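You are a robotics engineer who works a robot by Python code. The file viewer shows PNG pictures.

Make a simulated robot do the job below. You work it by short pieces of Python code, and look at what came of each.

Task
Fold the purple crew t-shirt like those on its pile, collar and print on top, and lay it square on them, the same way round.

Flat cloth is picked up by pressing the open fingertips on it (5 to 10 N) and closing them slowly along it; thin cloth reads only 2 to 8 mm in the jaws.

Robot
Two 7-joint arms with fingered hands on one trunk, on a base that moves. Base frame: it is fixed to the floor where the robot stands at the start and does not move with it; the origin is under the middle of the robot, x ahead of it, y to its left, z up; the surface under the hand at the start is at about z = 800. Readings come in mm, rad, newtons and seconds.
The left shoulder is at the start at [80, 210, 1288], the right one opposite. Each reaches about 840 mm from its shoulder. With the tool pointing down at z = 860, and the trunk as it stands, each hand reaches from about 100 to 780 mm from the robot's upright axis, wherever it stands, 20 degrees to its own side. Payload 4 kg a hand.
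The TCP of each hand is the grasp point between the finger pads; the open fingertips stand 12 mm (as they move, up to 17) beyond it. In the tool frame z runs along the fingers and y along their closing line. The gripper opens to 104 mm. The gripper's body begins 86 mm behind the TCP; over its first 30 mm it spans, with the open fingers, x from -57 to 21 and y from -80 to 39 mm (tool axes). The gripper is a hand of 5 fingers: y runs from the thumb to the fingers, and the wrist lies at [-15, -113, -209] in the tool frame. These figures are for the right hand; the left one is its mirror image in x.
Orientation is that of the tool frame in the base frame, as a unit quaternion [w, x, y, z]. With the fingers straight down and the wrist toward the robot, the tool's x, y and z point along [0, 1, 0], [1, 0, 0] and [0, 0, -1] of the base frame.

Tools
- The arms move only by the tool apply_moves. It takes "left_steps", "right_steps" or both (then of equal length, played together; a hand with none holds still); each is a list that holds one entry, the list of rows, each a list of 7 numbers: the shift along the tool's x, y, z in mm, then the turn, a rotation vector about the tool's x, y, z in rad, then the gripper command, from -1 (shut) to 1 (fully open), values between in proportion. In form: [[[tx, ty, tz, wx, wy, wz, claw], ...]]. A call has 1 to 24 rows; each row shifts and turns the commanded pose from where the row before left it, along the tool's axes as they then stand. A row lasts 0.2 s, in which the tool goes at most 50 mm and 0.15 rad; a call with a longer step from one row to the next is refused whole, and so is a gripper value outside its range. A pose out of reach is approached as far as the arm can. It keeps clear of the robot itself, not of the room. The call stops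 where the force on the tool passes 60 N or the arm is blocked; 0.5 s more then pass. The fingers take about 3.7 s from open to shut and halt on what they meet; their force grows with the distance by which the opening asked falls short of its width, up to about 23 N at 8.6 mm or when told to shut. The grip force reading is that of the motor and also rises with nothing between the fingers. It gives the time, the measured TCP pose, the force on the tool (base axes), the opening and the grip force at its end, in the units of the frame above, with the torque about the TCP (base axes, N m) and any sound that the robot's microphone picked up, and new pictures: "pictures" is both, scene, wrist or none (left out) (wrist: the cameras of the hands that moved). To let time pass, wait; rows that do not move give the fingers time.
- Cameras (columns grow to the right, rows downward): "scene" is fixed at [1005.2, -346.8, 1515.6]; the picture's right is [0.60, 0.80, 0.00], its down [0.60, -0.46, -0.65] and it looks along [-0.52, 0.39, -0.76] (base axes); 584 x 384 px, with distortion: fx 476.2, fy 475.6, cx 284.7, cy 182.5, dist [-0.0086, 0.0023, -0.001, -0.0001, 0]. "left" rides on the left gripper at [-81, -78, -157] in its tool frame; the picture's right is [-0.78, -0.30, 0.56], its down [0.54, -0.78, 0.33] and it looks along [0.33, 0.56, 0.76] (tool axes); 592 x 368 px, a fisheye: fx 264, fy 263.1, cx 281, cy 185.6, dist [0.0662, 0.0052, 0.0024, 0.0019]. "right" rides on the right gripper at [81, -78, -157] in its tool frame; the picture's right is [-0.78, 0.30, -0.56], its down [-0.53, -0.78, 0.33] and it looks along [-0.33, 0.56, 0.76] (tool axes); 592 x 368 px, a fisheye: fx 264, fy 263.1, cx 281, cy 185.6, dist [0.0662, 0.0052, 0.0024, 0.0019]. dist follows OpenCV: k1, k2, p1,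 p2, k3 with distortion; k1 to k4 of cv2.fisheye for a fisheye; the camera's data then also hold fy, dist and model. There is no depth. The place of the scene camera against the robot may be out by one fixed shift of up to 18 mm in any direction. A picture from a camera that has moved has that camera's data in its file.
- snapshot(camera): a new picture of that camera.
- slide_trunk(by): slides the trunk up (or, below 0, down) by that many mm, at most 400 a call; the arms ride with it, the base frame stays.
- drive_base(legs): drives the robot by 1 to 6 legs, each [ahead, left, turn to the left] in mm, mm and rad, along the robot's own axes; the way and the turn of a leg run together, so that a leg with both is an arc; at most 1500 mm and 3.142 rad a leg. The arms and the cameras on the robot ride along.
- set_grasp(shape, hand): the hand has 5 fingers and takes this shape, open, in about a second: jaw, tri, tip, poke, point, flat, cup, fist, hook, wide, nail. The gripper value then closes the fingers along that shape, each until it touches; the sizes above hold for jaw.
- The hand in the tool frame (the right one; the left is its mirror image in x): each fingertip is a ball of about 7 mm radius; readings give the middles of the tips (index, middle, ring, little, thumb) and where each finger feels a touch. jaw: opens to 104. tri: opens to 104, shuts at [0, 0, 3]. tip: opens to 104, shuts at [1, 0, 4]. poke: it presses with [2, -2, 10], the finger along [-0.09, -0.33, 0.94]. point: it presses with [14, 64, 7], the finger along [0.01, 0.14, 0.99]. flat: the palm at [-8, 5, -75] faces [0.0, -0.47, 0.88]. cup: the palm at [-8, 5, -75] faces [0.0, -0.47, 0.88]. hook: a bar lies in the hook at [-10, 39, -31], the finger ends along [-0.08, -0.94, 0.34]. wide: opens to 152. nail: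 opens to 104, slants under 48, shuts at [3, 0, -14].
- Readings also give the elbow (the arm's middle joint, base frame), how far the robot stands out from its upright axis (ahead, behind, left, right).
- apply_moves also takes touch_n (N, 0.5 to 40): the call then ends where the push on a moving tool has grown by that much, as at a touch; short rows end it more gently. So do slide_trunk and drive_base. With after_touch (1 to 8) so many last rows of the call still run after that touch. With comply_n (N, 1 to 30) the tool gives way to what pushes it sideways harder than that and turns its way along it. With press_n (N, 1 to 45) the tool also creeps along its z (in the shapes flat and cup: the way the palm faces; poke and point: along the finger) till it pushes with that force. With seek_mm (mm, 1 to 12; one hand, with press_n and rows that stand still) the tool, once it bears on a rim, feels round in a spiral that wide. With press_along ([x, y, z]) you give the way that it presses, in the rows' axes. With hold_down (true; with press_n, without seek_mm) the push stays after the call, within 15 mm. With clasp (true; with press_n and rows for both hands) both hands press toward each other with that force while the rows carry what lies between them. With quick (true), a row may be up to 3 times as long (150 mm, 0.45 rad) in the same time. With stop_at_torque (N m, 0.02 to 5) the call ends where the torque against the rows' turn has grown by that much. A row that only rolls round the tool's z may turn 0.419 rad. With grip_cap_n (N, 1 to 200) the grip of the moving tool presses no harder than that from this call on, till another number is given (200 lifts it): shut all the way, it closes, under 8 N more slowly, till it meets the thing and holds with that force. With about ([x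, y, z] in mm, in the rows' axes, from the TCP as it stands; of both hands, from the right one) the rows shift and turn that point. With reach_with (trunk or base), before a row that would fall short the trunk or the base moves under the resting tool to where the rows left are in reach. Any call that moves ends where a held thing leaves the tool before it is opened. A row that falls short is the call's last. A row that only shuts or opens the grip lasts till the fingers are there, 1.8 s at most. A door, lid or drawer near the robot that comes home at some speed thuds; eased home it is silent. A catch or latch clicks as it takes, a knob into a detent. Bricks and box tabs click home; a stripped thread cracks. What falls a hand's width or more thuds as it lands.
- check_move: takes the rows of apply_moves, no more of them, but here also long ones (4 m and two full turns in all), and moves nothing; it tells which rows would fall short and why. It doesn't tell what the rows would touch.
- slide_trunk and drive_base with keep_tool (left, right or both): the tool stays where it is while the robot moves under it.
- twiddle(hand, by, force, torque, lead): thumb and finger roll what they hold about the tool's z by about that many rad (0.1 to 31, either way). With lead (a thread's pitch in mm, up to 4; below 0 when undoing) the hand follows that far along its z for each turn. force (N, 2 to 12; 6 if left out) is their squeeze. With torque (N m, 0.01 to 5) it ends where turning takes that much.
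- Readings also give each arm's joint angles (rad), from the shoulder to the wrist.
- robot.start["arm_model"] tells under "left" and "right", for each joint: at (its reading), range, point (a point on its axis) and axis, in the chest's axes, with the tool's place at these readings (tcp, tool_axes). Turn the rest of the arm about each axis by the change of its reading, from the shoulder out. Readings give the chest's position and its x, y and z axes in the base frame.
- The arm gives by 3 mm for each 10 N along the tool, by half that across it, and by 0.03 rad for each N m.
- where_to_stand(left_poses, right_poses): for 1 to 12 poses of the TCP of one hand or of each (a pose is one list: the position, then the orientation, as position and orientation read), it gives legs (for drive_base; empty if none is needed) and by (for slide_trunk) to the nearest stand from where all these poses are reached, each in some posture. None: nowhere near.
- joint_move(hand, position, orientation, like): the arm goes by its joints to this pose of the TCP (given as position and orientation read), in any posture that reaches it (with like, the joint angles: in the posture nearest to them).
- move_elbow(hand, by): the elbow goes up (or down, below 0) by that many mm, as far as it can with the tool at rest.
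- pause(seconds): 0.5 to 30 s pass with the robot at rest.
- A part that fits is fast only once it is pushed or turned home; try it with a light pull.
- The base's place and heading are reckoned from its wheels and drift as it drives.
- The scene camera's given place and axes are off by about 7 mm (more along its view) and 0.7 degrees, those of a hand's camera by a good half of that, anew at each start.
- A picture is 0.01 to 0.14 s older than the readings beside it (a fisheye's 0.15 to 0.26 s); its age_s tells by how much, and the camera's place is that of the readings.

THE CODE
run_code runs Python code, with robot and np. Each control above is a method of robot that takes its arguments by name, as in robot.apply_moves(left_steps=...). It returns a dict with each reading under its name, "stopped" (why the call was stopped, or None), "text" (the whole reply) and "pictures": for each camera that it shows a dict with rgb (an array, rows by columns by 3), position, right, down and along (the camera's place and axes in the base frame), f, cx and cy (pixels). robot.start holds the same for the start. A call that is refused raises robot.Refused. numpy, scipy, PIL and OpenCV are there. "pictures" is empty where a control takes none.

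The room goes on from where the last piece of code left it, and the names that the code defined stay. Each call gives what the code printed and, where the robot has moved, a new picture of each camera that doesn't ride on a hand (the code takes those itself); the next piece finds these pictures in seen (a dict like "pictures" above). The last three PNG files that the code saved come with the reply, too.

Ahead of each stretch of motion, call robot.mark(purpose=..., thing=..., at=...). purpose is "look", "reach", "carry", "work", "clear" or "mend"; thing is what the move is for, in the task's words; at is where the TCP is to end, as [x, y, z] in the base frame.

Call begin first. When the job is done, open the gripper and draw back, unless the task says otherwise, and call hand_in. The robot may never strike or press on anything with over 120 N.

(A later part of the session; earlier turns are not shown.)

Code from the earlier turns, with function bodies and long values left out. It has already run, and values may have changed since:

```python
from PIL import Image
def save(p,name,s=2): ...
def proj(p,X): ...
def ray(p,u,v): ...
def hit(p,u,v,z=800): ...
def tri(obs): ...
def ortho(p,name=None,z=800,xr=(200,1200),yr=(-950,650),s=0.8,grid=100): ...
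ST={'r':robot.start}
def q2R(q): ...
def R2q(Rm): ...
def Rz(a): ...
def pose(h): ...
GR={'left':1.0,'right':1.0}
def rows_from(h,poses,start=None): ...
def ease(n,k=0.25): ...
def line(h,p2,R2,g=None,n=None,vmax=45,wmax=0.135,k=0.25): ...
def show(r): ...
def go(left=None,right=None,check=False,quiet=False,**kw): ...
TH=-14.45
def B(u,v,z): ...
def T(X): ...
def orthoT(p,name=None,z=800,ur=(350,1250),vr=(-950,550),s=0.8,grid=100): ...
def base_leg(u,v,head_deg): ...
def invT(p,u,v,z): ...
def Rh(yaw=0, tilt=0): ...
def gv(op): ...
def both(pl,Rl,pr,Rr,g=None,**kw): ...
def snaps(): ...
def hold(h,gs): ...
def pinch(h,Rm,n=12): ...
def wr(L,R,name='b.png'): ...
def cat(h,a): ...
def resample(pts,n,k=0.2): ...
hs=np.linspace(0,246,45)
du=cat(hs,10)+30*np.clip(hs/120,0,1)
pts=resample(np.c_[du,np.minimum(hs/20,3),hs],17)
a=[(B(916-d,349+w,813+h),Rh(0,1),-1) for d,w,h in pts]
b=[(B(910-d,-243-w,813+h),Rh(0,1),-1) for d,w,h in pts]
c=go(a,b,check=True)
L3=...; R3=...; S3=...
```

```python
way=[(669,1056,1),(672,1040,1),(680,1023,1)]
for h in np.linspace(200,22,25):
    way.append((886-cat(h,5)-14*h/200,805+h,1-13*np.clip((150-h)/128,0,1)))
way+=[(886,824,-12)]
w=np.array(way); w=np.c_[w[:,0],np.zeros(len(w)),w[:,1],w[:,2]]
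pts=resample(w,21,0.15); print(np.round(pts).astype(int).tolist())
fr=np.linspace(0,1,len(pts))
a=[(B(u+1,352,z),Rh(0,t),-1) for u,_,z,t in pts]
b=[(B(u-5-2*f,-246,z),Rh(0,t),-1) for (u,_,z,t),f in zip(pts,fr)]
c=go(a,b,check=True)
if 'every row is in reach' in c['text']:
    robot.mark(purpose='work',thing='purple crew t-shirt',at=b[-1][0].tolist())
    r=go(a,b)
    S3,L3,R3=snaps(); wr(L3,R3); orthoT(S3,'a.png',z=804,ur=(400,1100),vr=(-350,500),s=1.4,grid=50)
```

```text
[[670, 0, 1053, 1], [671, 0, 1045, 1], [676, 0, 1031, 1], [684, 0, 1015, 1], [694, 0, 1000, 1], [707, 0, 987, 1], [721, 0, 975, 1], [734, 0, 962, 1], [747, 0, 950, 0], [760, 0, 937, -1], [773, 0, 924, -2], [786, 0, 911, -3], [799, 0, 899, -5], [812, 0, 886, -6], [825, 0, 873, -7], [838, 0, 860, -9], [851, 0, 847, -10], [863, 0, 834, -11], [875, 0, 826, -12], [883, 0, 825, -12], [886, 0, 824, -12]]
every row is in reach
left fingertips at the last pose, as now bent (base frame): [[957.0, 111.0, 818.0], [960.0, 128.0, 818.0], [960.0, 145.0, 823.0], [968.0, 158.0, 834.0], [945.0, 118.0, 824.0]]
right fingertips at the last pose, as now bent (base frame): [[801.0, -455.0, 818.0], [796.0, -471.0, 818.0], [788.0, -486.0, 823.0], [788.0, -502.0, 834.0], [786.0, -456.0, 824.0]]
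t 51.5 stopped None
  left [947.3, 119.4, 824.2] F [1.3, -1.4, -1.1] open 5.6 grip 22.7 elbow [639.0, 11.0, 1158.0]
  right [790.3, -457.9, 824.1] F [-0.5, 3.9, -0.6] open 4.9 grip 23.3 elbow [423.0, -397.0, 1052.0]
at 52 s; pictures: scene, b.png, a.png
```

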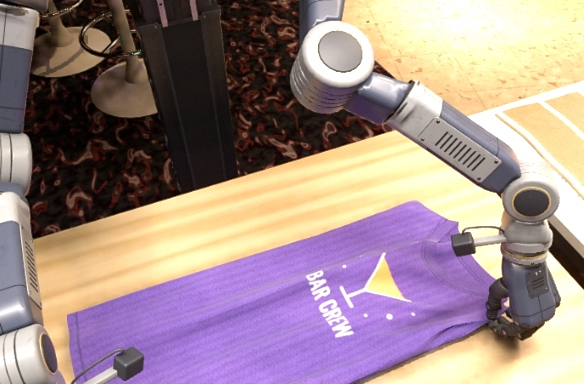

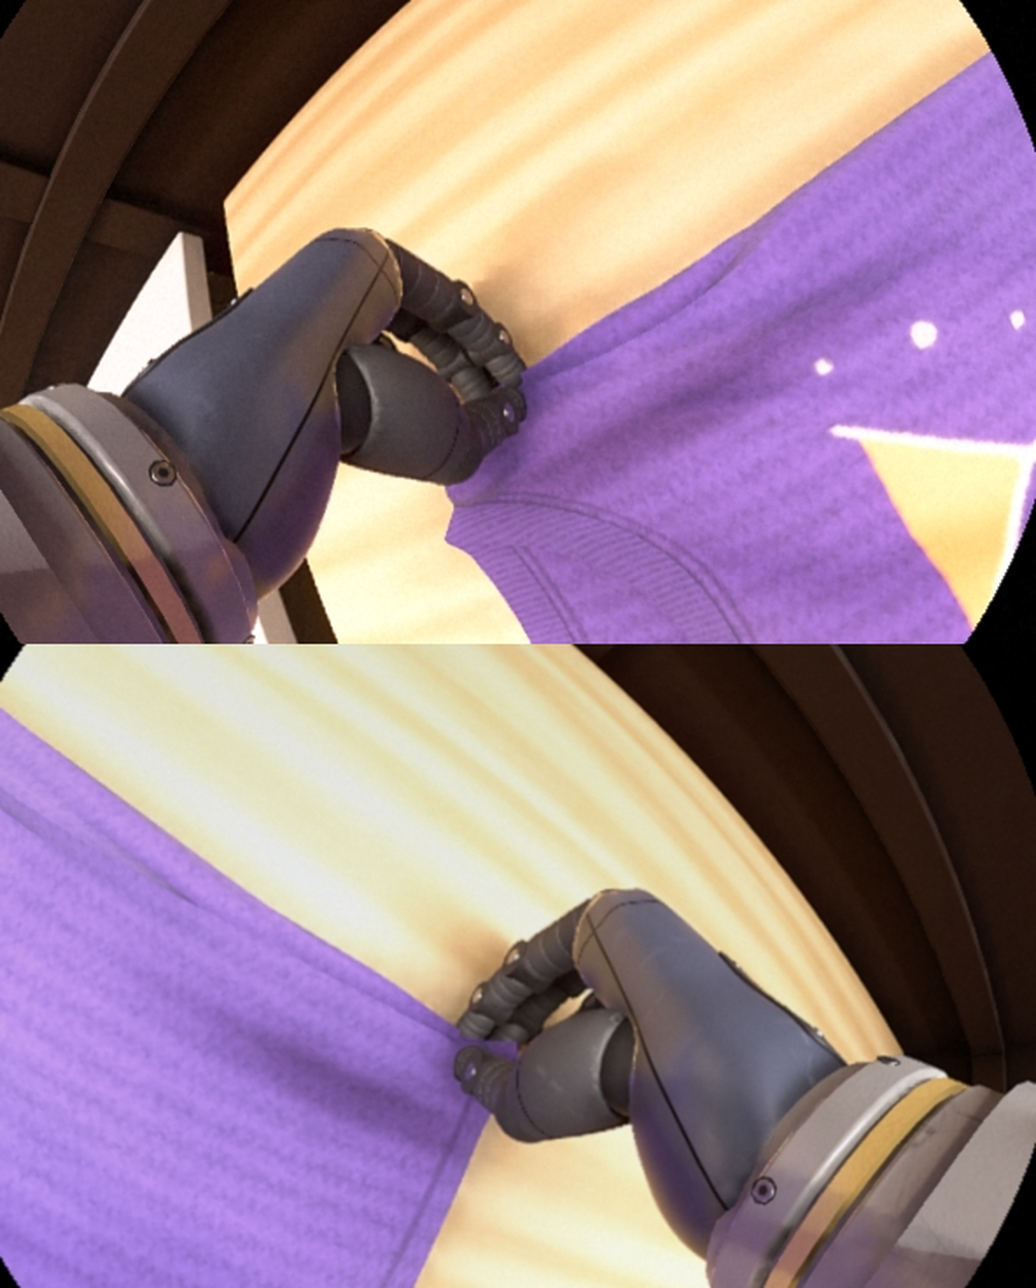

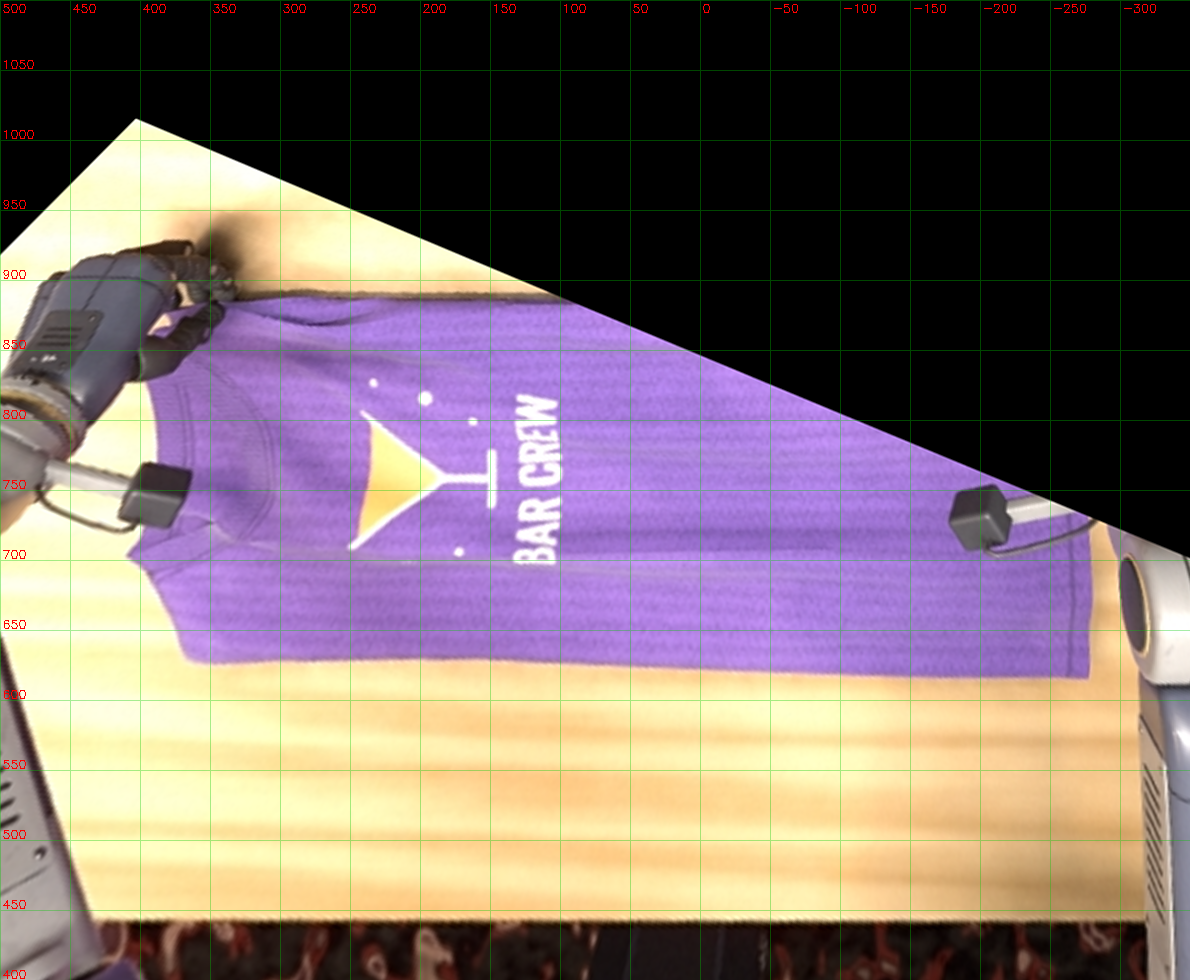

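```python
robot.mark(purpose='work',thing='purple crew t-shirt',at=B(897,-246,822).tolist())
a,b=both(B(906,352,822),Rh(0,-12),B(896,-246,822),Rh(0,-12),-1,n=5)
r=go(a,b)
S3,L3,R3=snaps(); orthoT(S3,'a.png',z=806,ur=(400,1100),vr=(-350,500),s=1.4,grid=50)
a=orthoT(L3,z=810,ur=(560,1000),vr=(50,450),s=1.6,grid=50); b=orthoT(R3,z=810,ur=(560,1000),vr=(-350,50),s=1.6,grid=50)
Image.fromarray(np.hstack([a,b])).save('b.png')
```

```text
t 53.0 stopped None
  left [965.0, 115.0, 821.6] F [0.4, 1.9, -0.8] open 5.6 grip 23.1 elbow [650.0, 25.0, 1161.0]
  right [805.2, -461.7, 821.9] F [-0.7, 2.8, 0.0] open 4.9 grip 23.0 elbow [438.0, -399.0, 1061.0]
at 53 s; pictures: scene, a.png, b.png
```

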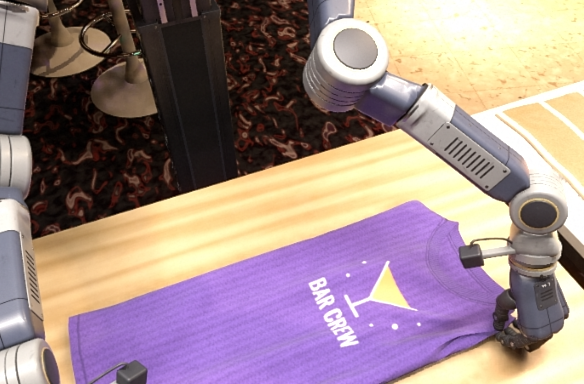

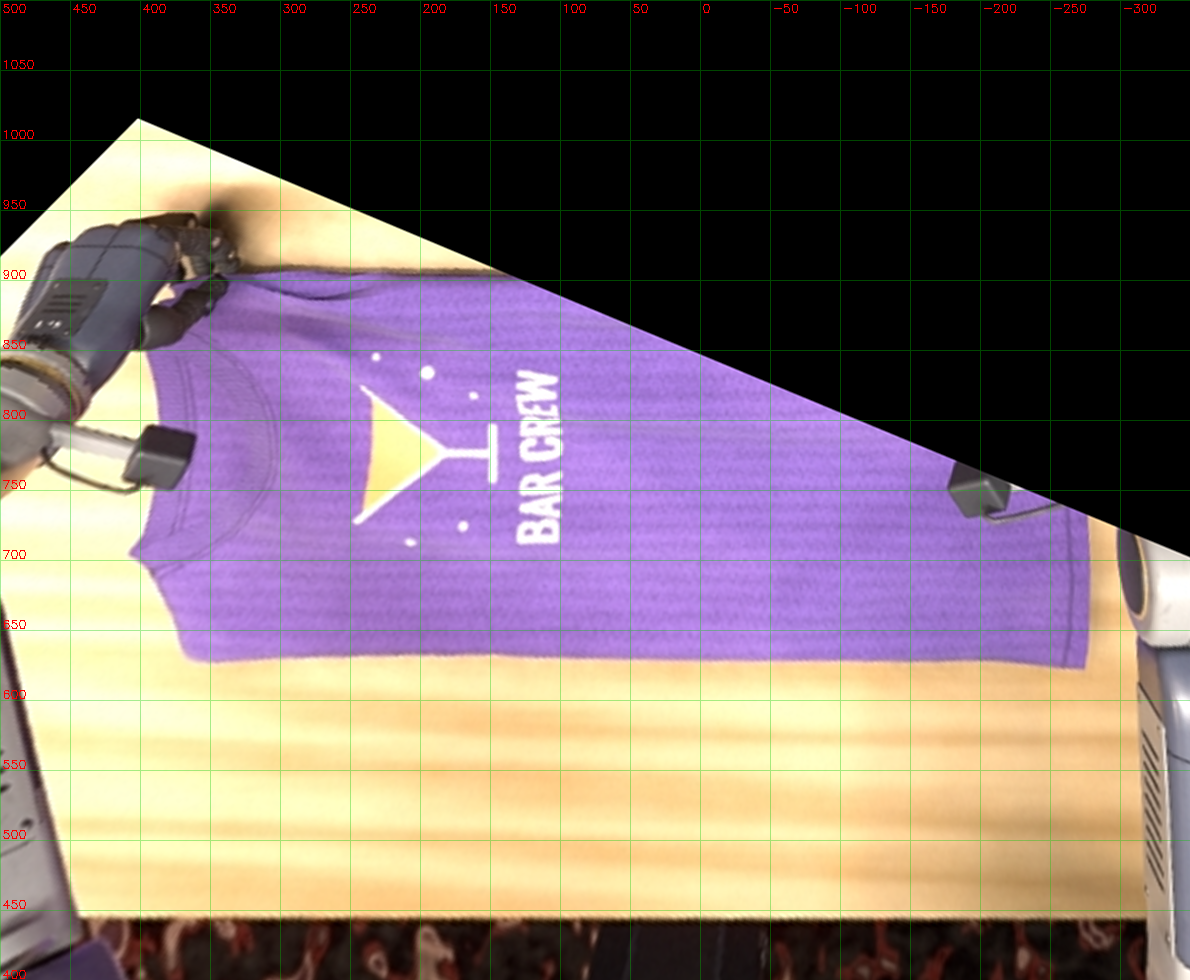

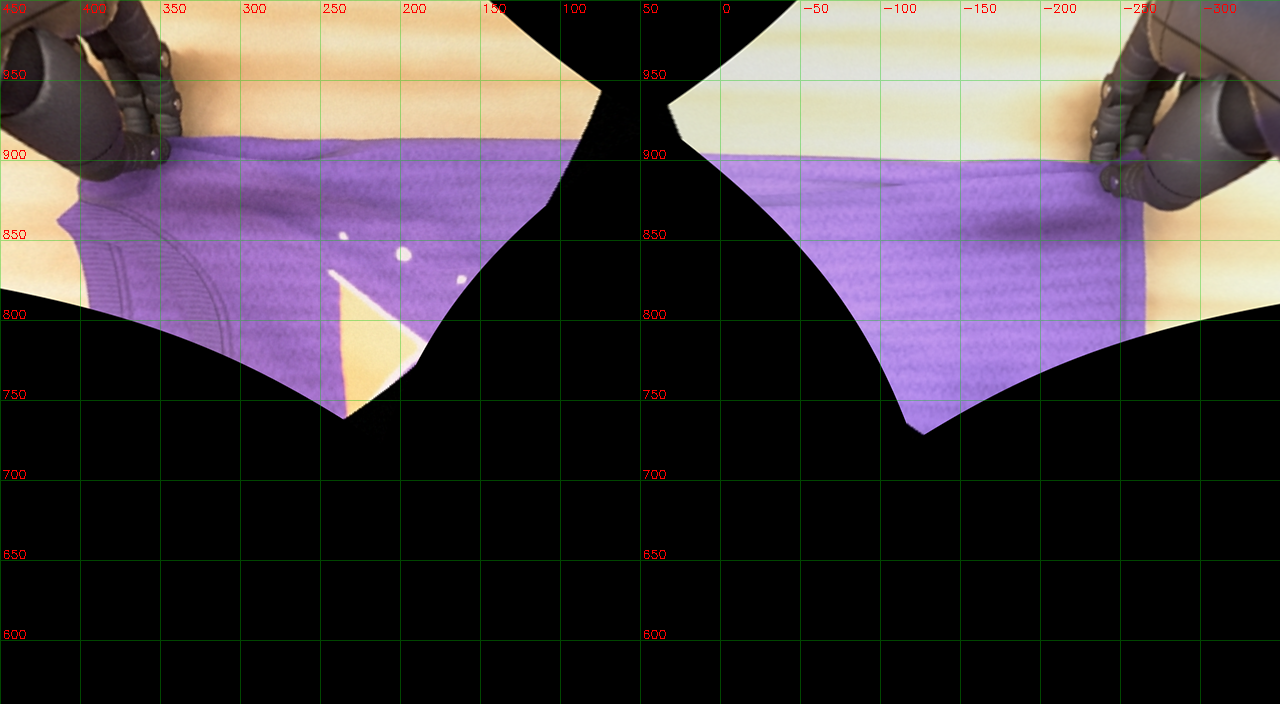

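```python
robot.mark(purpose='clear',thing='purple crew t-shirt',at=B(900,-246,880).tolist())
rel=[(0,822,-12,16),(1,823,-11,22),(2,824,-10,28),(3,826,-9,34),(4,829,-8,40),(5,837,-6,45),(5,853,-3,50),(4,872,-1,54),(2,882,0,56)]
a=[(B(906+u,352,z),Rh(0,t),gv(o)) for u,z,t,o in rel]
b=[(B(896+u,-246,z),Rh(0,t),gv(o)) for u,z,t,o in rel]
r=go(a,b)
S6,L6,R6=snaps(); orthoT(S6,'a.png',z=806,ur=(400,1100),vr=(-350,500),s=1.4,grid=50)
a=orthoT(L6,z=808,ur=(560,1000),vr=(50,450),s=1.6,grid=50); b=orthoT(R6,z=808,ur=(560,1000),vr=(-350,50),s=1.6,grid=50)
Image.fromarray(np.hstack([a,b])).save('b.png'); print(r['text'])
```

```text
t 55.4 stopped None
  left [967.7, 114.4, 882.2] F [0.4, 0.7, 0.2] open 54.6 grip 0.2 elbow [631.0, -16.0, 1181.0]
  right [808.4, -462.4, 881.8] F [-0.6, 1.5, -0.5] open 54.9 grip 0.2 elbow [400.0, -396.0, 1043.0]
t: 55.4
left_position: [967.7, 114.4, 882.2]
left_orientation: [0.003, 0.789, 0.614, -0.002]
left_wrist_force: [0.4, 0.7, 0.2]
left_torque: [-0.12, -0.01, -0.05]
left_opening: 54.6
left_grasp_force: 0.2
left_shape: jaw
left_fingertips: [[-6.0, 35.1, 3.2], [11.0, 34.0, 4.0], [28.6, 35.9, 1.1], [43.4, 37.1, -11.2], [0.1, -36.0, 3.1]]
left_joint angles: [-0.386, 1.19, 1.772, 1.131, -0.66, -0.88, -1.161]
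left_elbow: [631.0, -16.0, 1181.0]
right_position: [808.4, -462.4, 881.8]
right_orientation: [-0.002, 0.789, 0.615, 0.0]
right_wrist_force: [-0.6, 1.5, -0.5]
right_torque: [-0.19, -0.04, 0.02]
right_opening: 54.9
right_grasp_force: 0.2
right_shape: jaw
right_fingertips: [[5.6, 35.3, 3.9], [-11.2, 35.0, 3.9], [-28.5, 35.5, 0.5], [-43.5, 37.7, -12.0], [-0.3, -36.4, 3.1]]
right_joint angles: [0.742, 0.656, -0.841, 1.203, 0.45, -1.021, 0.042]
right_elbow: [400.0, -396.0, 1043.0]
left joints allow a turn about the tool's z of: [1.222, -0.524]
right joints allow a turn about the tool's z of: [1.92, -1.396]
trunk travel left (down, up): [-664.0, 176.0]
robot x, y, heading: [287.3, -23.1, -0.235]
stands out: [700.0, 270.0, 360.0, 400.0]
chest position: [292.1, -22.5, 1292.6]
chest axes: [[0.9714, -0.2373, -0.0032], [0.2373, 0.9714, 0.0005], [0.003, -0.0013, 1.0]]
at 55 s; pictures: scene, a.png, b.png
```

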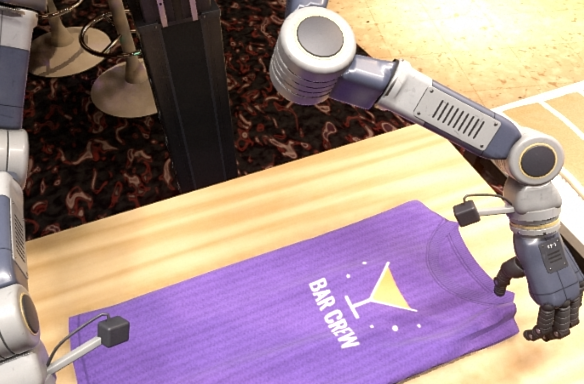

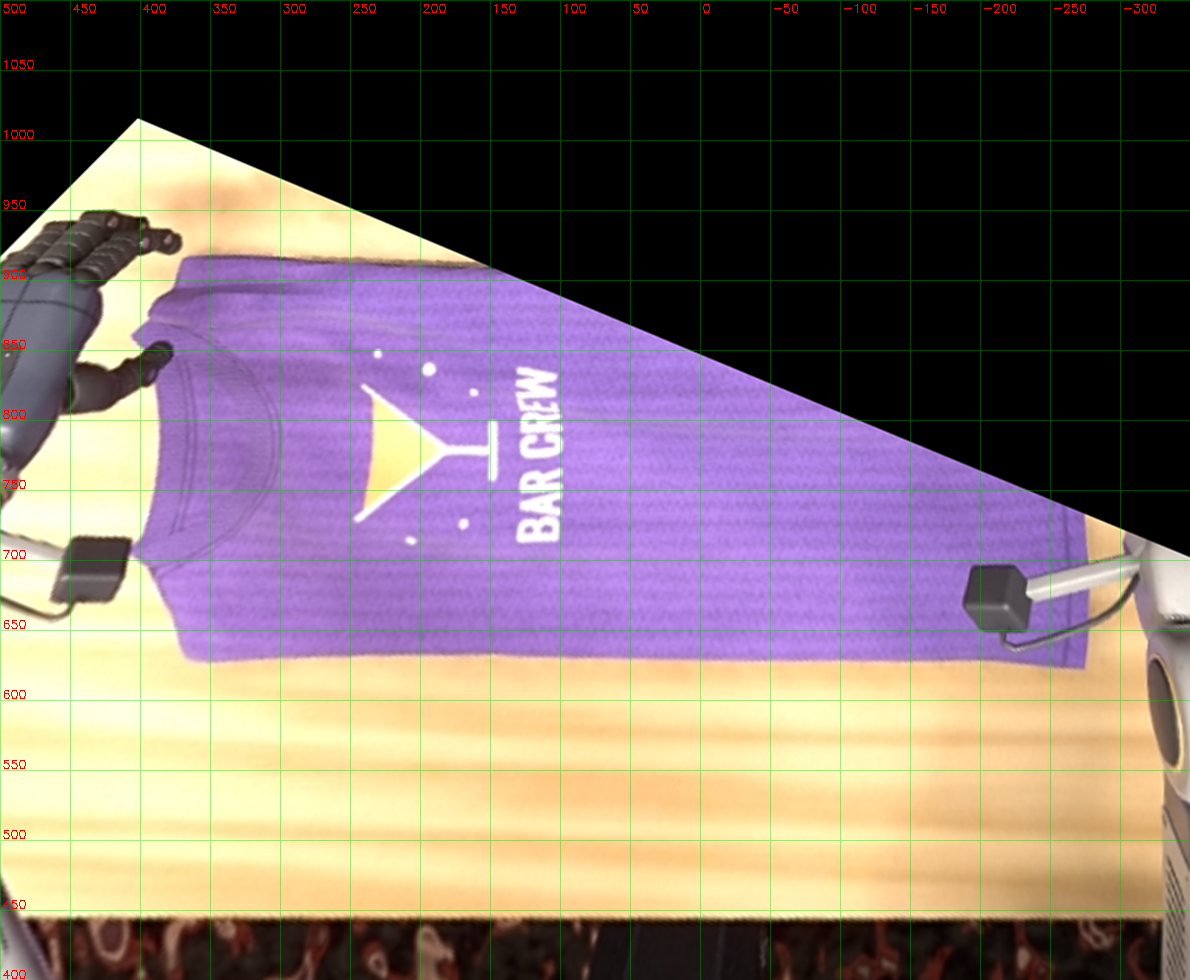

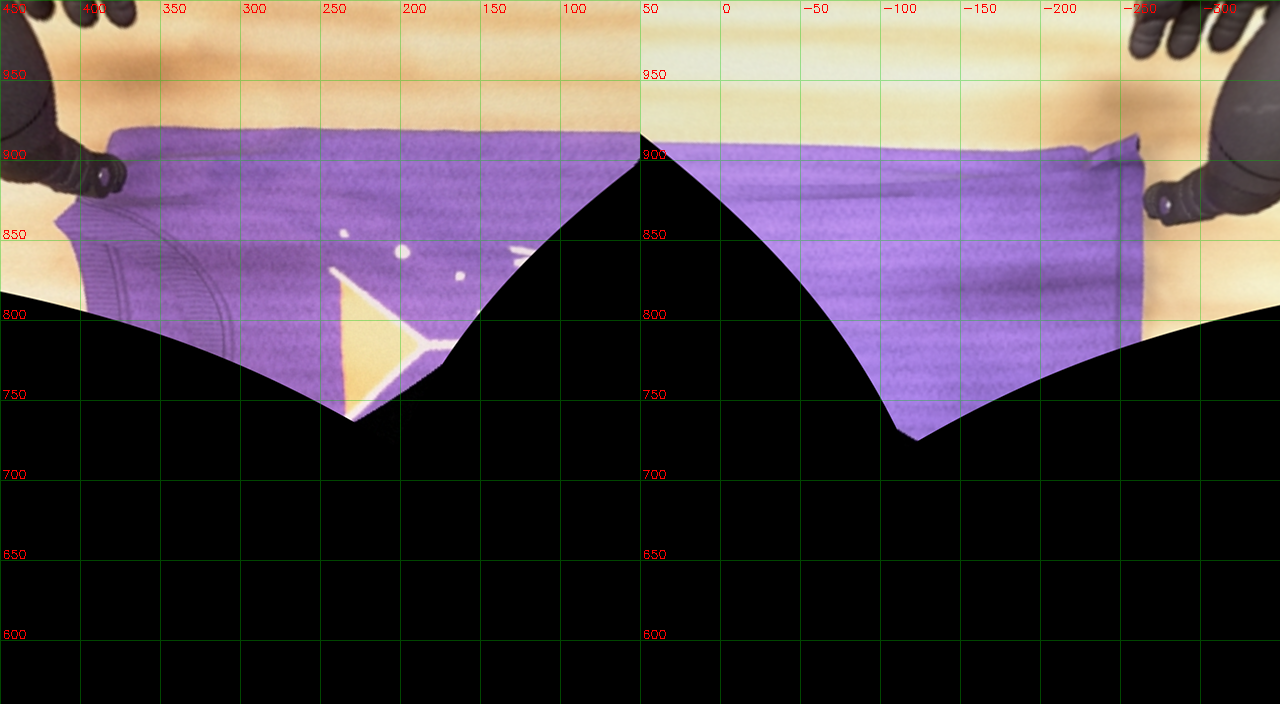

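```python
def via(stand,p,Rm):
    # pose (base frame) as seen from a planned stand, put in front of the robot as it stands now
    x,y,hd=ST['r']['robot x, y, heading']
    D=Rz(np.degrees(hd)-(TH+stand[2]))
    return D@(p-B(stand[0],stand[1],0))+np.array([x,y,0]),D@Rm
def pair(uc,vc,z,yaw,half=116,tilt=0,toe=0):
    s=np.array([-np.sin(np.radians(yaw)),np.cos(np.radians(yaw))])*half
    return (B(uc+s[0],vc+s[1],z),Rh(yaw-toe,tilt)),(B(uc-s[0],vc-s[1],z),Rh(yaw+toe,tilt))
def test(s1,s2,toe=0,upto=None):
    seq=[(s1,pair(775,50,880,90,toe=toe)),(s1,pair(775,50,815,90,toe=toe)),(s1,pair(775,90,1000,90,toe=toe)),(s1,pair(775,90,1215,90,toe=toe))]
    # hands' turn in the robot's frame
    (l0,_),(r0,_)=[via(s1,*q) for q in seq[-1][1]]
    end=pair(612,-830,1215,-90,toe=toe)
    A=[];Bq=[]
    for s,(l,r) in seq:
        A.append((*via(s,*l),0));Bq.append((*via(s,*r),0))
    (l1,Rl1),(r1,Rr1)=[via(s2,*q) for q in end]
    c0=(l0+r0)/2;c1=(l1+r1)/2; dy=(-90-s2[2])-(90-s1[2])
    Rl0,Rr0=A[-1][1],Bq[-1][1]
    for f in np.linspace(0,1,7)[1:]:
        D=Rz(dy*f);c=c0+(c1-c0)*f
        A.append((c+D@(l0-c0),D@Rl0,0));Bq.append((c+D@(r0-c0),D@Rr0,0))
    for v,z,t in [(-740,1130,0),(-650,1040,5),(-560,950,12),(-478,862,20)]:
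        l,r=pair(612,v,z,-90,tilt=t,toe=toe);A.append((*via(s2,*l),0));Bq.append((*via(s2,*r),0))
    c=robot.check_move(left_steps=[rows_from('left',A[:upto])],right_steps=[rows_from('right',Bq[:upto])])
    print(s1,s2,toe,'\n  ','\n   '.join(t for t in c['text'].split('\n') if 'fingertips' not in t))
    return c
c=test((285,-230,45),(285,-230,-55))
print(c.keys())
c=test((300,-200,45),(300,-280,-55),8)
c=test((310,-180,55),(310,-300,-65),8)
```

```text
(285, -230, 45) (285, -230, -55) 0 
   left hand would fall short: row 10 (row 10: joint 4 at its end (1 is at the shoulder); short by 5.0 mm and 0.017 rad; another posture of the arm reaches the last pose; with reach_with the robot looks for a place from which the rows are in reach)
dict_keys(['stopped', 'text', 'left hand would fall short', 'left fingertips at the last pose, as now bent (base frame)', 'right fingertips at the last pose, as now bent (base frame)', 'pictures'])
(300, -200, 45) (300, -280, -55) 8 
   left hand would fall short: row 14 (row 14: the arm would meet the other arm; short by 30.0 mm and 0.035 rad; another posture of the arm reaches the last pose; with reach_with the robot looks for a place from which the rows are in reach)
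   right hand would fall short: row 14 (row 14: the arm would meet the other arm; short by 39.0 mm and 0.052 rad; another posture of the arm reaches the last pose; with reach_with the robot looks for a place from which the rows are in reach)
(310, -180, 55) (310, -300, -65) 8 
   left hand would fall short: row 14 (row 14: the arm would meet the other arm; short by 71.0 mm and 0.087 rad; another posture of the arm reaches the last pose; with reach_with the robot looks for a place from which the rows are in reach)
   right hand would fall short: row 13, 14 (row 13: the arm would meet the other arm; short by 29.0 mm and 0.035 rad; another posture of the arm reaches the last pose; with reach_with the robot looks for a place from which the rows are in reach)
at 55 s; pictures: scene
```

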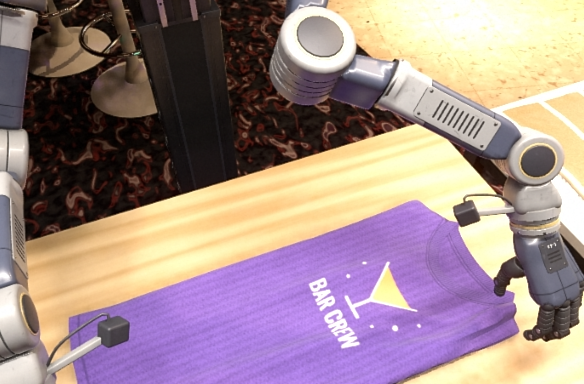

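```python
for s1,s2,toe in [((285,-230,45),(300,-240,-55),0),((285,-230,45),(290,-250,-55),0),((285,-230,45),(310,-230,-55),5),((290,-230,45),(290,-250,-50),5),((300,-230,45),(300,-240,-60),5),((300,-240,45),(300,-240,-50),0)]:
    c=test(s1,s2,toe)
```

```text
(285, -230, 45) (300, -240, -55) 0 
   right hand would fall short: row 14 (row 14: the arm would meet the other arm; short by 30.0 mm and 0.035 rad; another posture of the arm reaches the last pose; with reach_with the robot looks for a place from which the rows are in reach)
(285, -230, 45) (290, -250, -55) 0 
   left hand would fall short: row 14 (row 14: the arm would meet the other arm; short by 21.0 mm and 0.017 rad; another posture of the arm reaches the last pose; with reach_with the robot looks for a place from which the rows are in reach)
   right hand would fall short: row 14 (row 14: the arm would meet the other arm; short by 21.0 mm and 0.017 rad; another posture of the arm reaches the last pose; with reach_with the robot looks for a place from which the rows are in reach)
(285, -230, 45) (310, -230, -55) 5 
   right hand would fall short: row 14 (row 14: the arm would meet the other arm; short by 18.0 mm and 0.017 rad; another posture of the arm reaches the last pose; with reach_with the robot looks for a place from which the rows are in reach)
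(290, -230, 45) (290, -250, -50) 5 
   left hand would fall short: row 10 (row 10: joint 4 at its end (1 is at the shoulder); short by 8.0 mm and 0.052 rad; another posture of the arm reaches the last pose; with reach_with the robot looks for a place from which the rows are in reach)
(300, -230, 45) (300, -240, -60) 5 
   right hand would fall short: row 14 (row 14: the arm would meet the other arm; short by 38.0 mm and 0.035 rad; another posture of the arm reaches the last pose; with reach_with the robot looks for a place from which the rows are in reach)
(300, -240, 45) (300, -240, -50) 0 
   left hand would fall short: row 10 (row 10: joint 4 at its end (1 is at the shoulder); short by 9.0 mm and 0.052 rad; another posture of the arm reaches the last pose; with reach_with the robot looks for a place from which the rows are in reach)
at 55 s; pictures: scene
```

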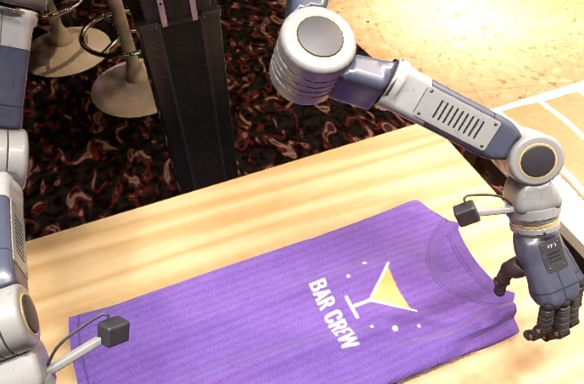

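```python
def test(s1,s2,toe=0,up=150,tilt=15,vend=-470,vstart=-835):
    seq=[pair(775,50,880,90,toe=toe),pair(775,50,815,90,toe=toe),pair(775,70,950,90,toe=toe),pair(775,90,1220-up,90,toe=toe)]
    A=[(*via(s1,*l),0) for l,r in seq];Bq=[(*via(s1,*r),0) for l,r in seq]
    l0,r0=A[-1][0],Bq[-1][0]
    end=pair(612,vstart,1220-up,-90,toe=toe)
    (l1,Rl1),(r1,Rr1)=[via(s2,*q) for q in end]
    c0=(l0+r0)/2;c1=(l1+r1)/2; dy=(-90-s2[2])-(90-s1[2])
    Rl0,Rr0=A[-1][1],Bq[-1][1]
    for f in np.linspace(0,1,7)[1:]:
        D=Rz(dy*f);c=c0+(c1-c0)*f
        A.append((c+D@(l0-c0),D@Rl0,0));Bq.append((c+D@(r0-c0),D@Rr0,0))
    for v,z,t in [(-740,1130,0),(-650,1040,tilt/4),(-560,950,tilt*.6),(vend,862,tilt),(vend+20,930,0)]:
        l,r=pair(612,v,z-up,-90,tilt=t,toe=toe);A.append((*via(s2,*l),0));Bq.append((*via(s2,*r),0))
    c=robot.check_move(left_steps=[rows_from('left',A)],right_steps=[rows_from('right',Bq)])
    print(s1,s2,toe,up,'\n  ','\n   '.join(t[:150] for t in c['text'].split('\n') if 'fingertips' not in t))
    return c
for s1,s2,toe,up in [((285,-230,45),(285,-230,-55),0,150),((285,-230,45),(285,-250,-55),0,150),((285,-230,45),(285,-270,-55),0,150),((285,-230,45),(270,-260,-50),0,150),((285,-230,45),(285,-230,-65),0,150),((285,-230,45),(285,-240,-55),0,100)]:
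    c=test(s1,s2,toe,up)
```

```text
(285, -230, 45) (285, -230, -55) 0 150 
   every row is in reach
(285, -230, 45) (285, -250, -55) 0 150 
   every row is in reach
(285, -230, 45) (285, -270, -55) 0 150 
   every row is in reach
(285, -230, 45) (270, -260, -50) 0 150 
   every row is in reach
(285, -230, 45) (285, -230, -65) 0 150 
   every row is in reach
(285, -230, 45) (285, -240, -55) 0 100 
   every row is in reach
at 55 s; pictures: scene
```

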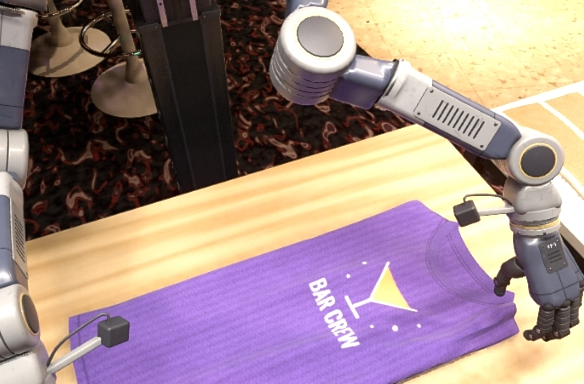

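```python
robot.mark(purpose='reach',thing='purple crew t-shirt',at=B(890,50,815).tolist())
leg=base_leg(285,-230,45); print(leg)
r=robot.drive_base(legs=[leg]); ST['r']=r; show(r); x,y,hd=r['robot x, y, heading']; print(T([x,y,0]),np.degrees(hd)-TH)
S7,L7,R7=snaps()
(pl,Rl),(pr,Rr)=pair(775,50,875,90,tilt=1)
a,b=both(pl,Rl,pr,Rr,gv(60)); print(len(a))
c=go(a,b,check=True)
orthoT(S7,'a.png',z=806,ur=(400,1100),vr=(-350,500),s=1.4,grid=50)
```

```text
[-110.87055066687441, -263.9743854508722, 0.7681980864842677]
t 58.0 stopped None
  left [627.1, 280.3, 881.4] F [1.1, 0.2, 0.0] open 54.6 grip 0.1 elbow [470.0, -45.0, 1181.0]
  right [905.0, -250.2, 881.9] F [-1.5, 1.9, -0.3] open 54.9 grip 0.0 elbow [561.0, -481.0, 1043.0]
[ 285.18331751 -218.65371118    0.        ] 43.49896021313273
12
every row is in reach
left fingertips at the last pose, as now bent (base frame): [[665.0, -85.0, 872.0], [648.0, -80.0, 872.0], [632.0, -75.0, 875.0], [618.0, -71.0, 888.0], [641.0, -152.0, 872.0]]
right fingertips at the last pose, as now bent (base frame): [[878.0, -139.0, 872.0], [894.0, -144.0, 872.0], [911.0, -148.0, 876.0], [926.0, -149.0, 888.0], [866.0, -210.0, 872.0]]
at 58 s; pictures: scene, a.png
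```

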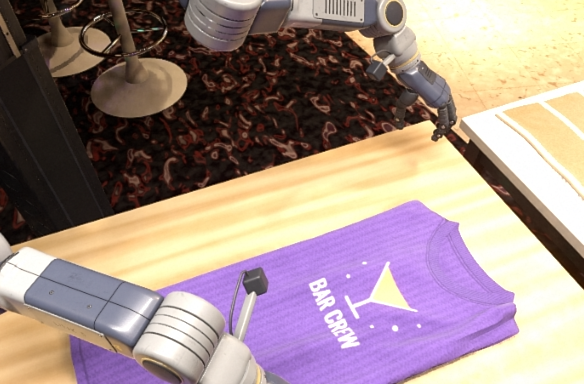

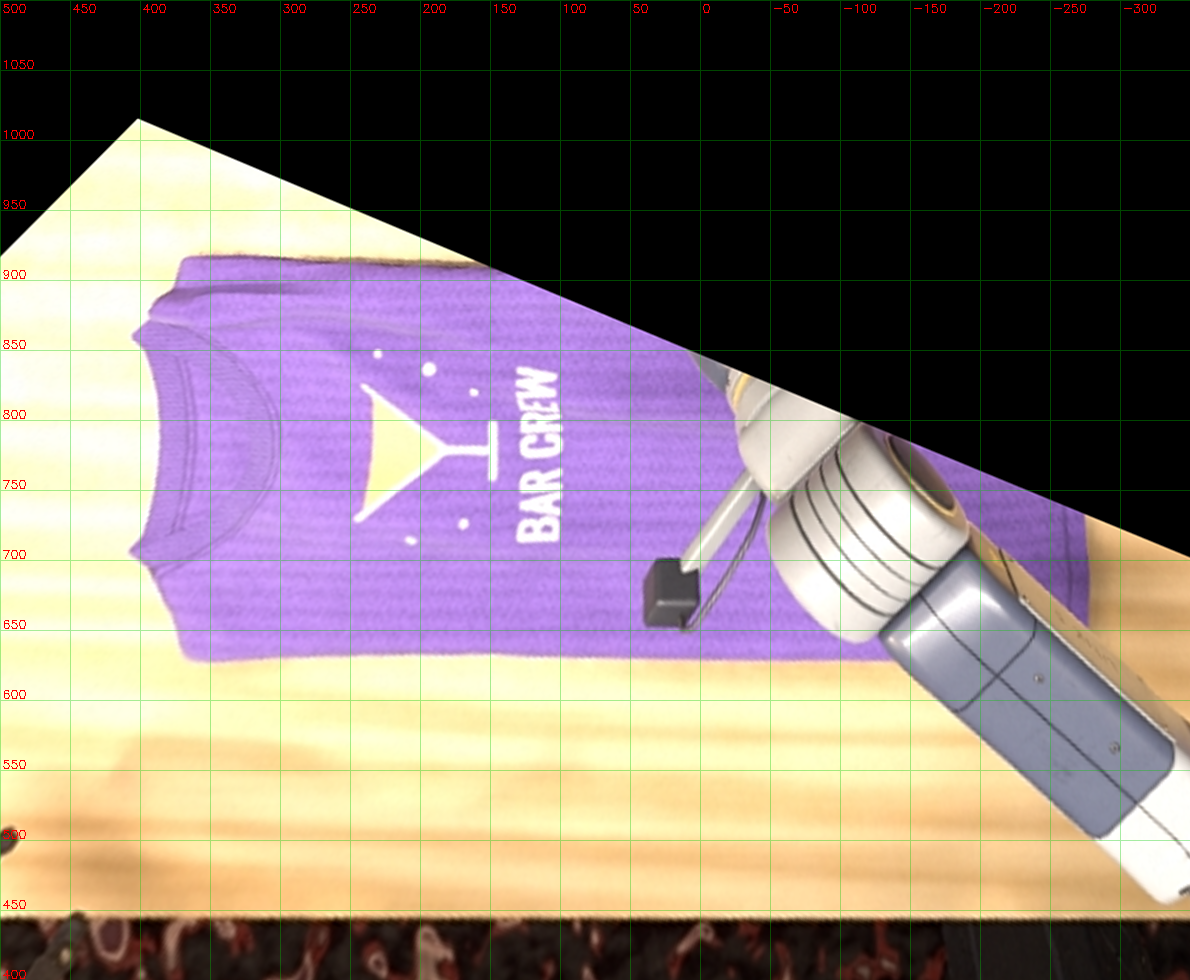

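```python
r=go(a,b)
S8,L8,R8=snaps(); wr(L8,R8)
a=orthoT(L8,z=808,ur=(580,980),vr=(-100,450),s=1.6,grid=50); b=orthoT(R8,z=808,ur=(580,980),vr=(-100,450),s=1.6,grid=50)
Image.fromarray(np.vstack([a,b])).save('a.png')
```

```text
t 60.8 stopped None
  left [650.3, -117.6, 876.0] F [1.3, 0.5, 1.6] open 60.5 grip 0.1 elbow [332.0, -305.0, 1184.0]
  right [875.7, -175.0, 875.1] F [-2.1, 0.6, 0.5] open 59.1 grip 0.0 elbow [607.0, -458.0, 1077.0]
at 61 s; pictures: scene, b.png, a.png
```

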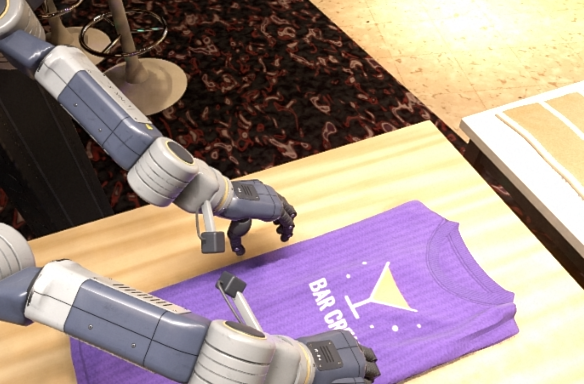

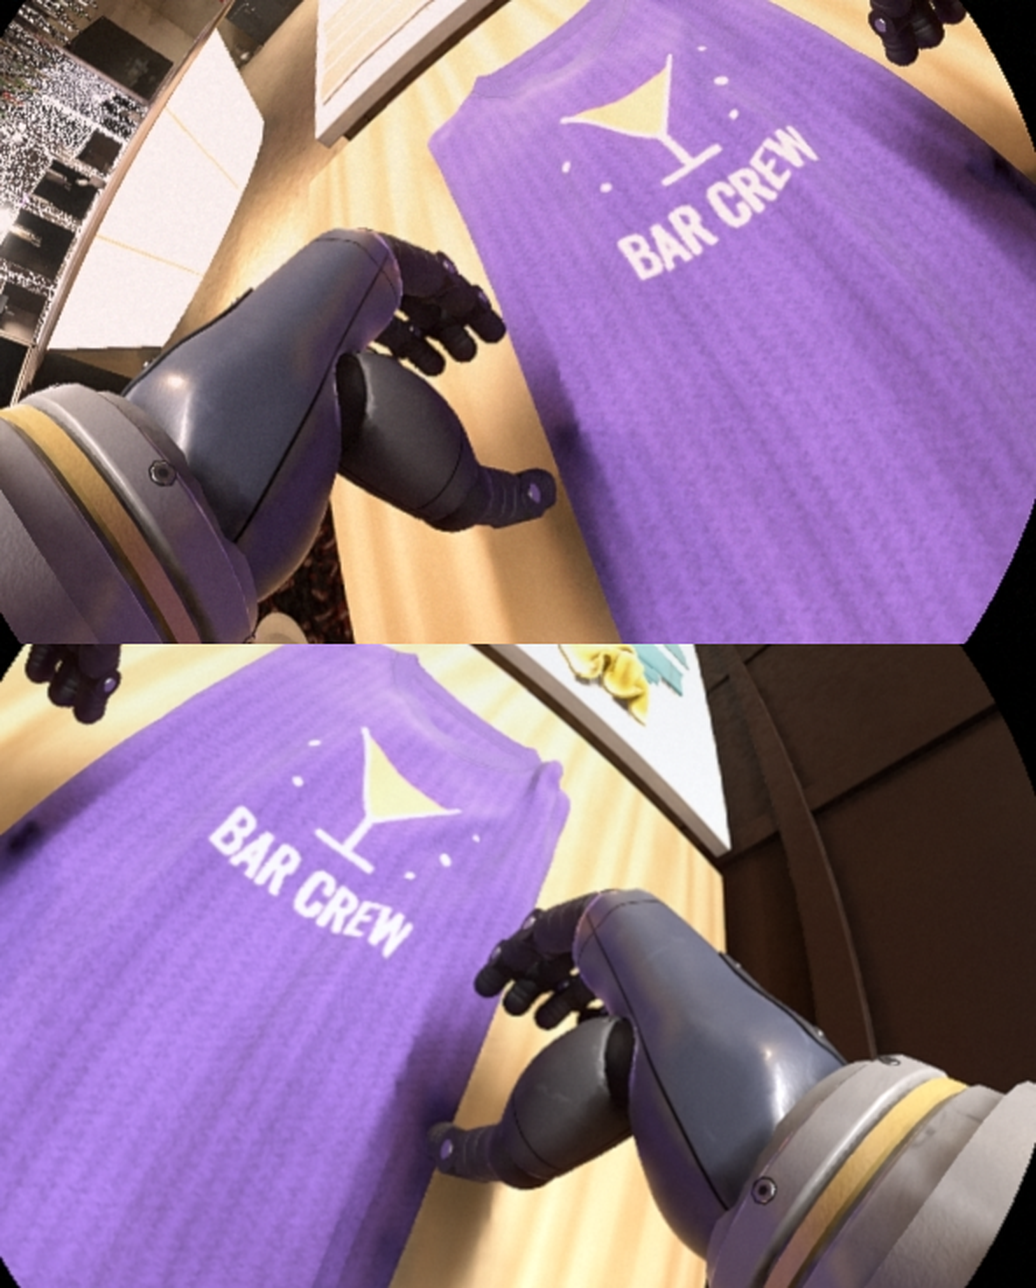

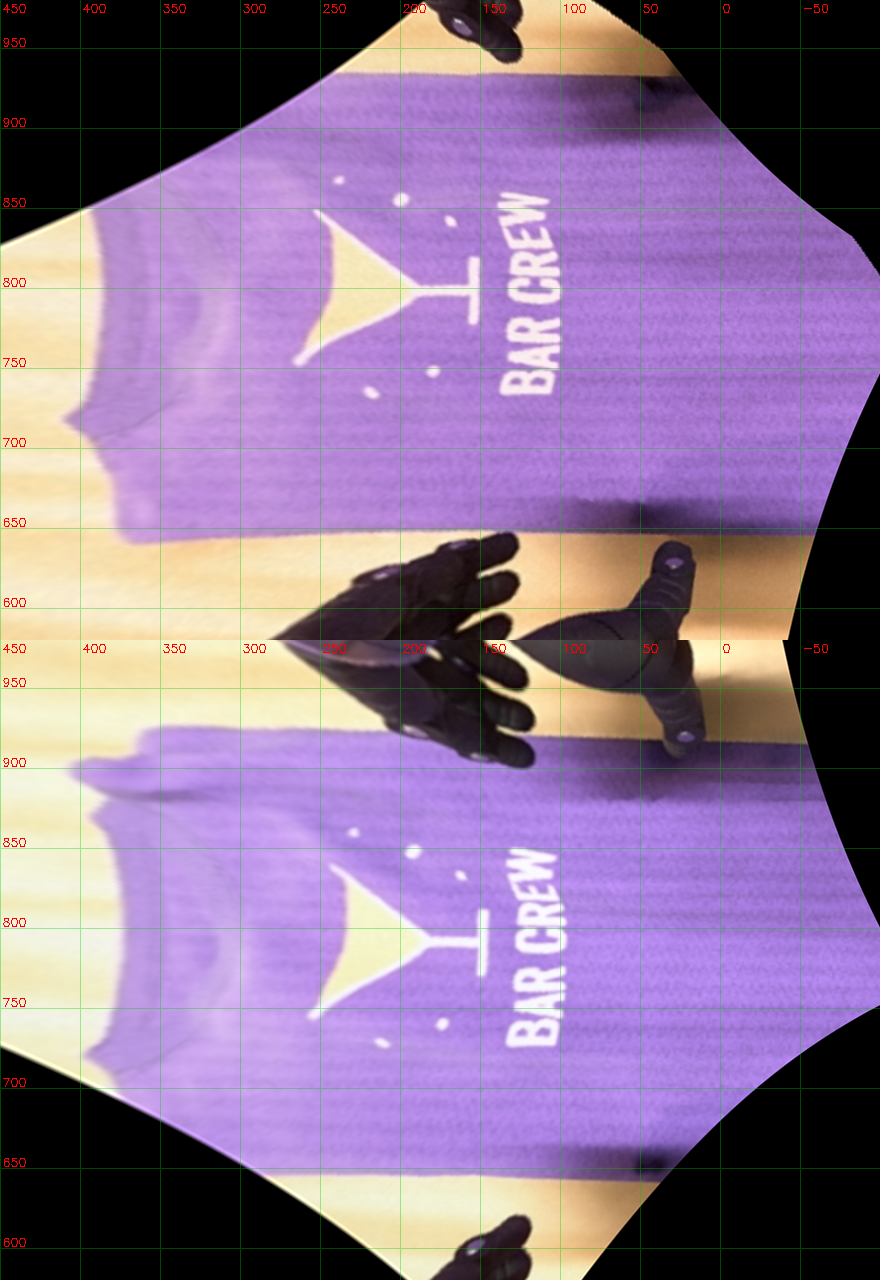

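```python
a,b=both(B(669,51,826),Rh(90,1),B(897,49,826),Rh(90,1),n=4)
r=go(a,b)
r=go(hold('left',[GR['left']]*7),hold('right',[GR['right']]*7),press_n=8)
```

```text
t 61.9 stopped None
  left [660.5, -118.5, 825.4] F [1.4, -0.9, -0.6] open 60.5 grip 0.1 elbow [348.0, -281.0, 1159.0]
  right [880.3, -176.8, 826.3] F [-0.7, 0.4, 0.1] open 59.1 grip 0.0 elbow [605.0, -443.0, 1074.0]
t 63.5 stopped None
  left [660.4, -117.5, 815.5] F [1.2, 0.9, 6.5] open 58.8 grip 0.1 elbow [350.0, -275.0, 1152.0]
  right [880.7, -176.0, 814.8] F [-1.4, 1.8, 8.1] open 59.5 grip 0.0 elbow [607.0, -436.0, 1076.0]
at 64 s; pictures: scene
```

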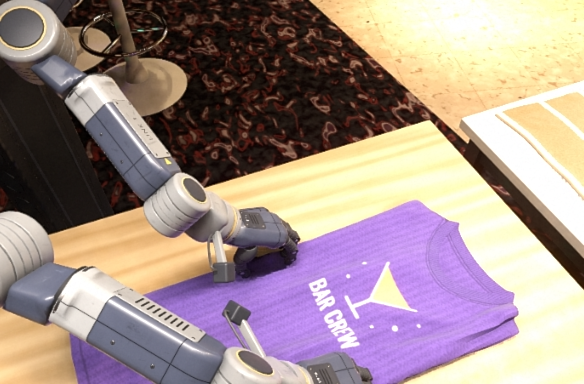

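```python
robot.mark(purpose='work',thing='purple crew t-shirt',at=B(897,49,815).tolist())
r=go(pinch('left',Rh(90,1.0),13),pinch('right',Rh(90,1.0),13),press_n=8)
print(r['left_fingertips'],r['right_fingertips'])
S3,L3,R3=snaps(); wr(L3,R3); save(S3,'s.png')
```

```text
t 70.4 stopped None
  left [661.7, -117.2, 815.3] F [-1.3, 1.5, 9.6] open 9.8 grip 22.6 elbow [348.0, -275.0, 1149.0]
  right [881.5, -174.9, 814.1] F [0.1, 2.4, 7.3] open 13.6 grip 22.9 elbow [606.0, -436.0, 1074.0]
[[-5.9, 11.8, 4.2], [10.2, 12.2, 3.5], [27.9, 7.9, 0.8], [42.2, 9.1, -11.9], [-0.8, -6.6, 1.3]] [[5.5, 14.7, 3.1], [-11.0, 14.5, 2.8], [-28.4, 8.9, 0.3], [-43.3, 12.4, -12.0], [2.2, -1.6, -0.9]]
at 71 s; pictures: scene, b.png, s.png
```

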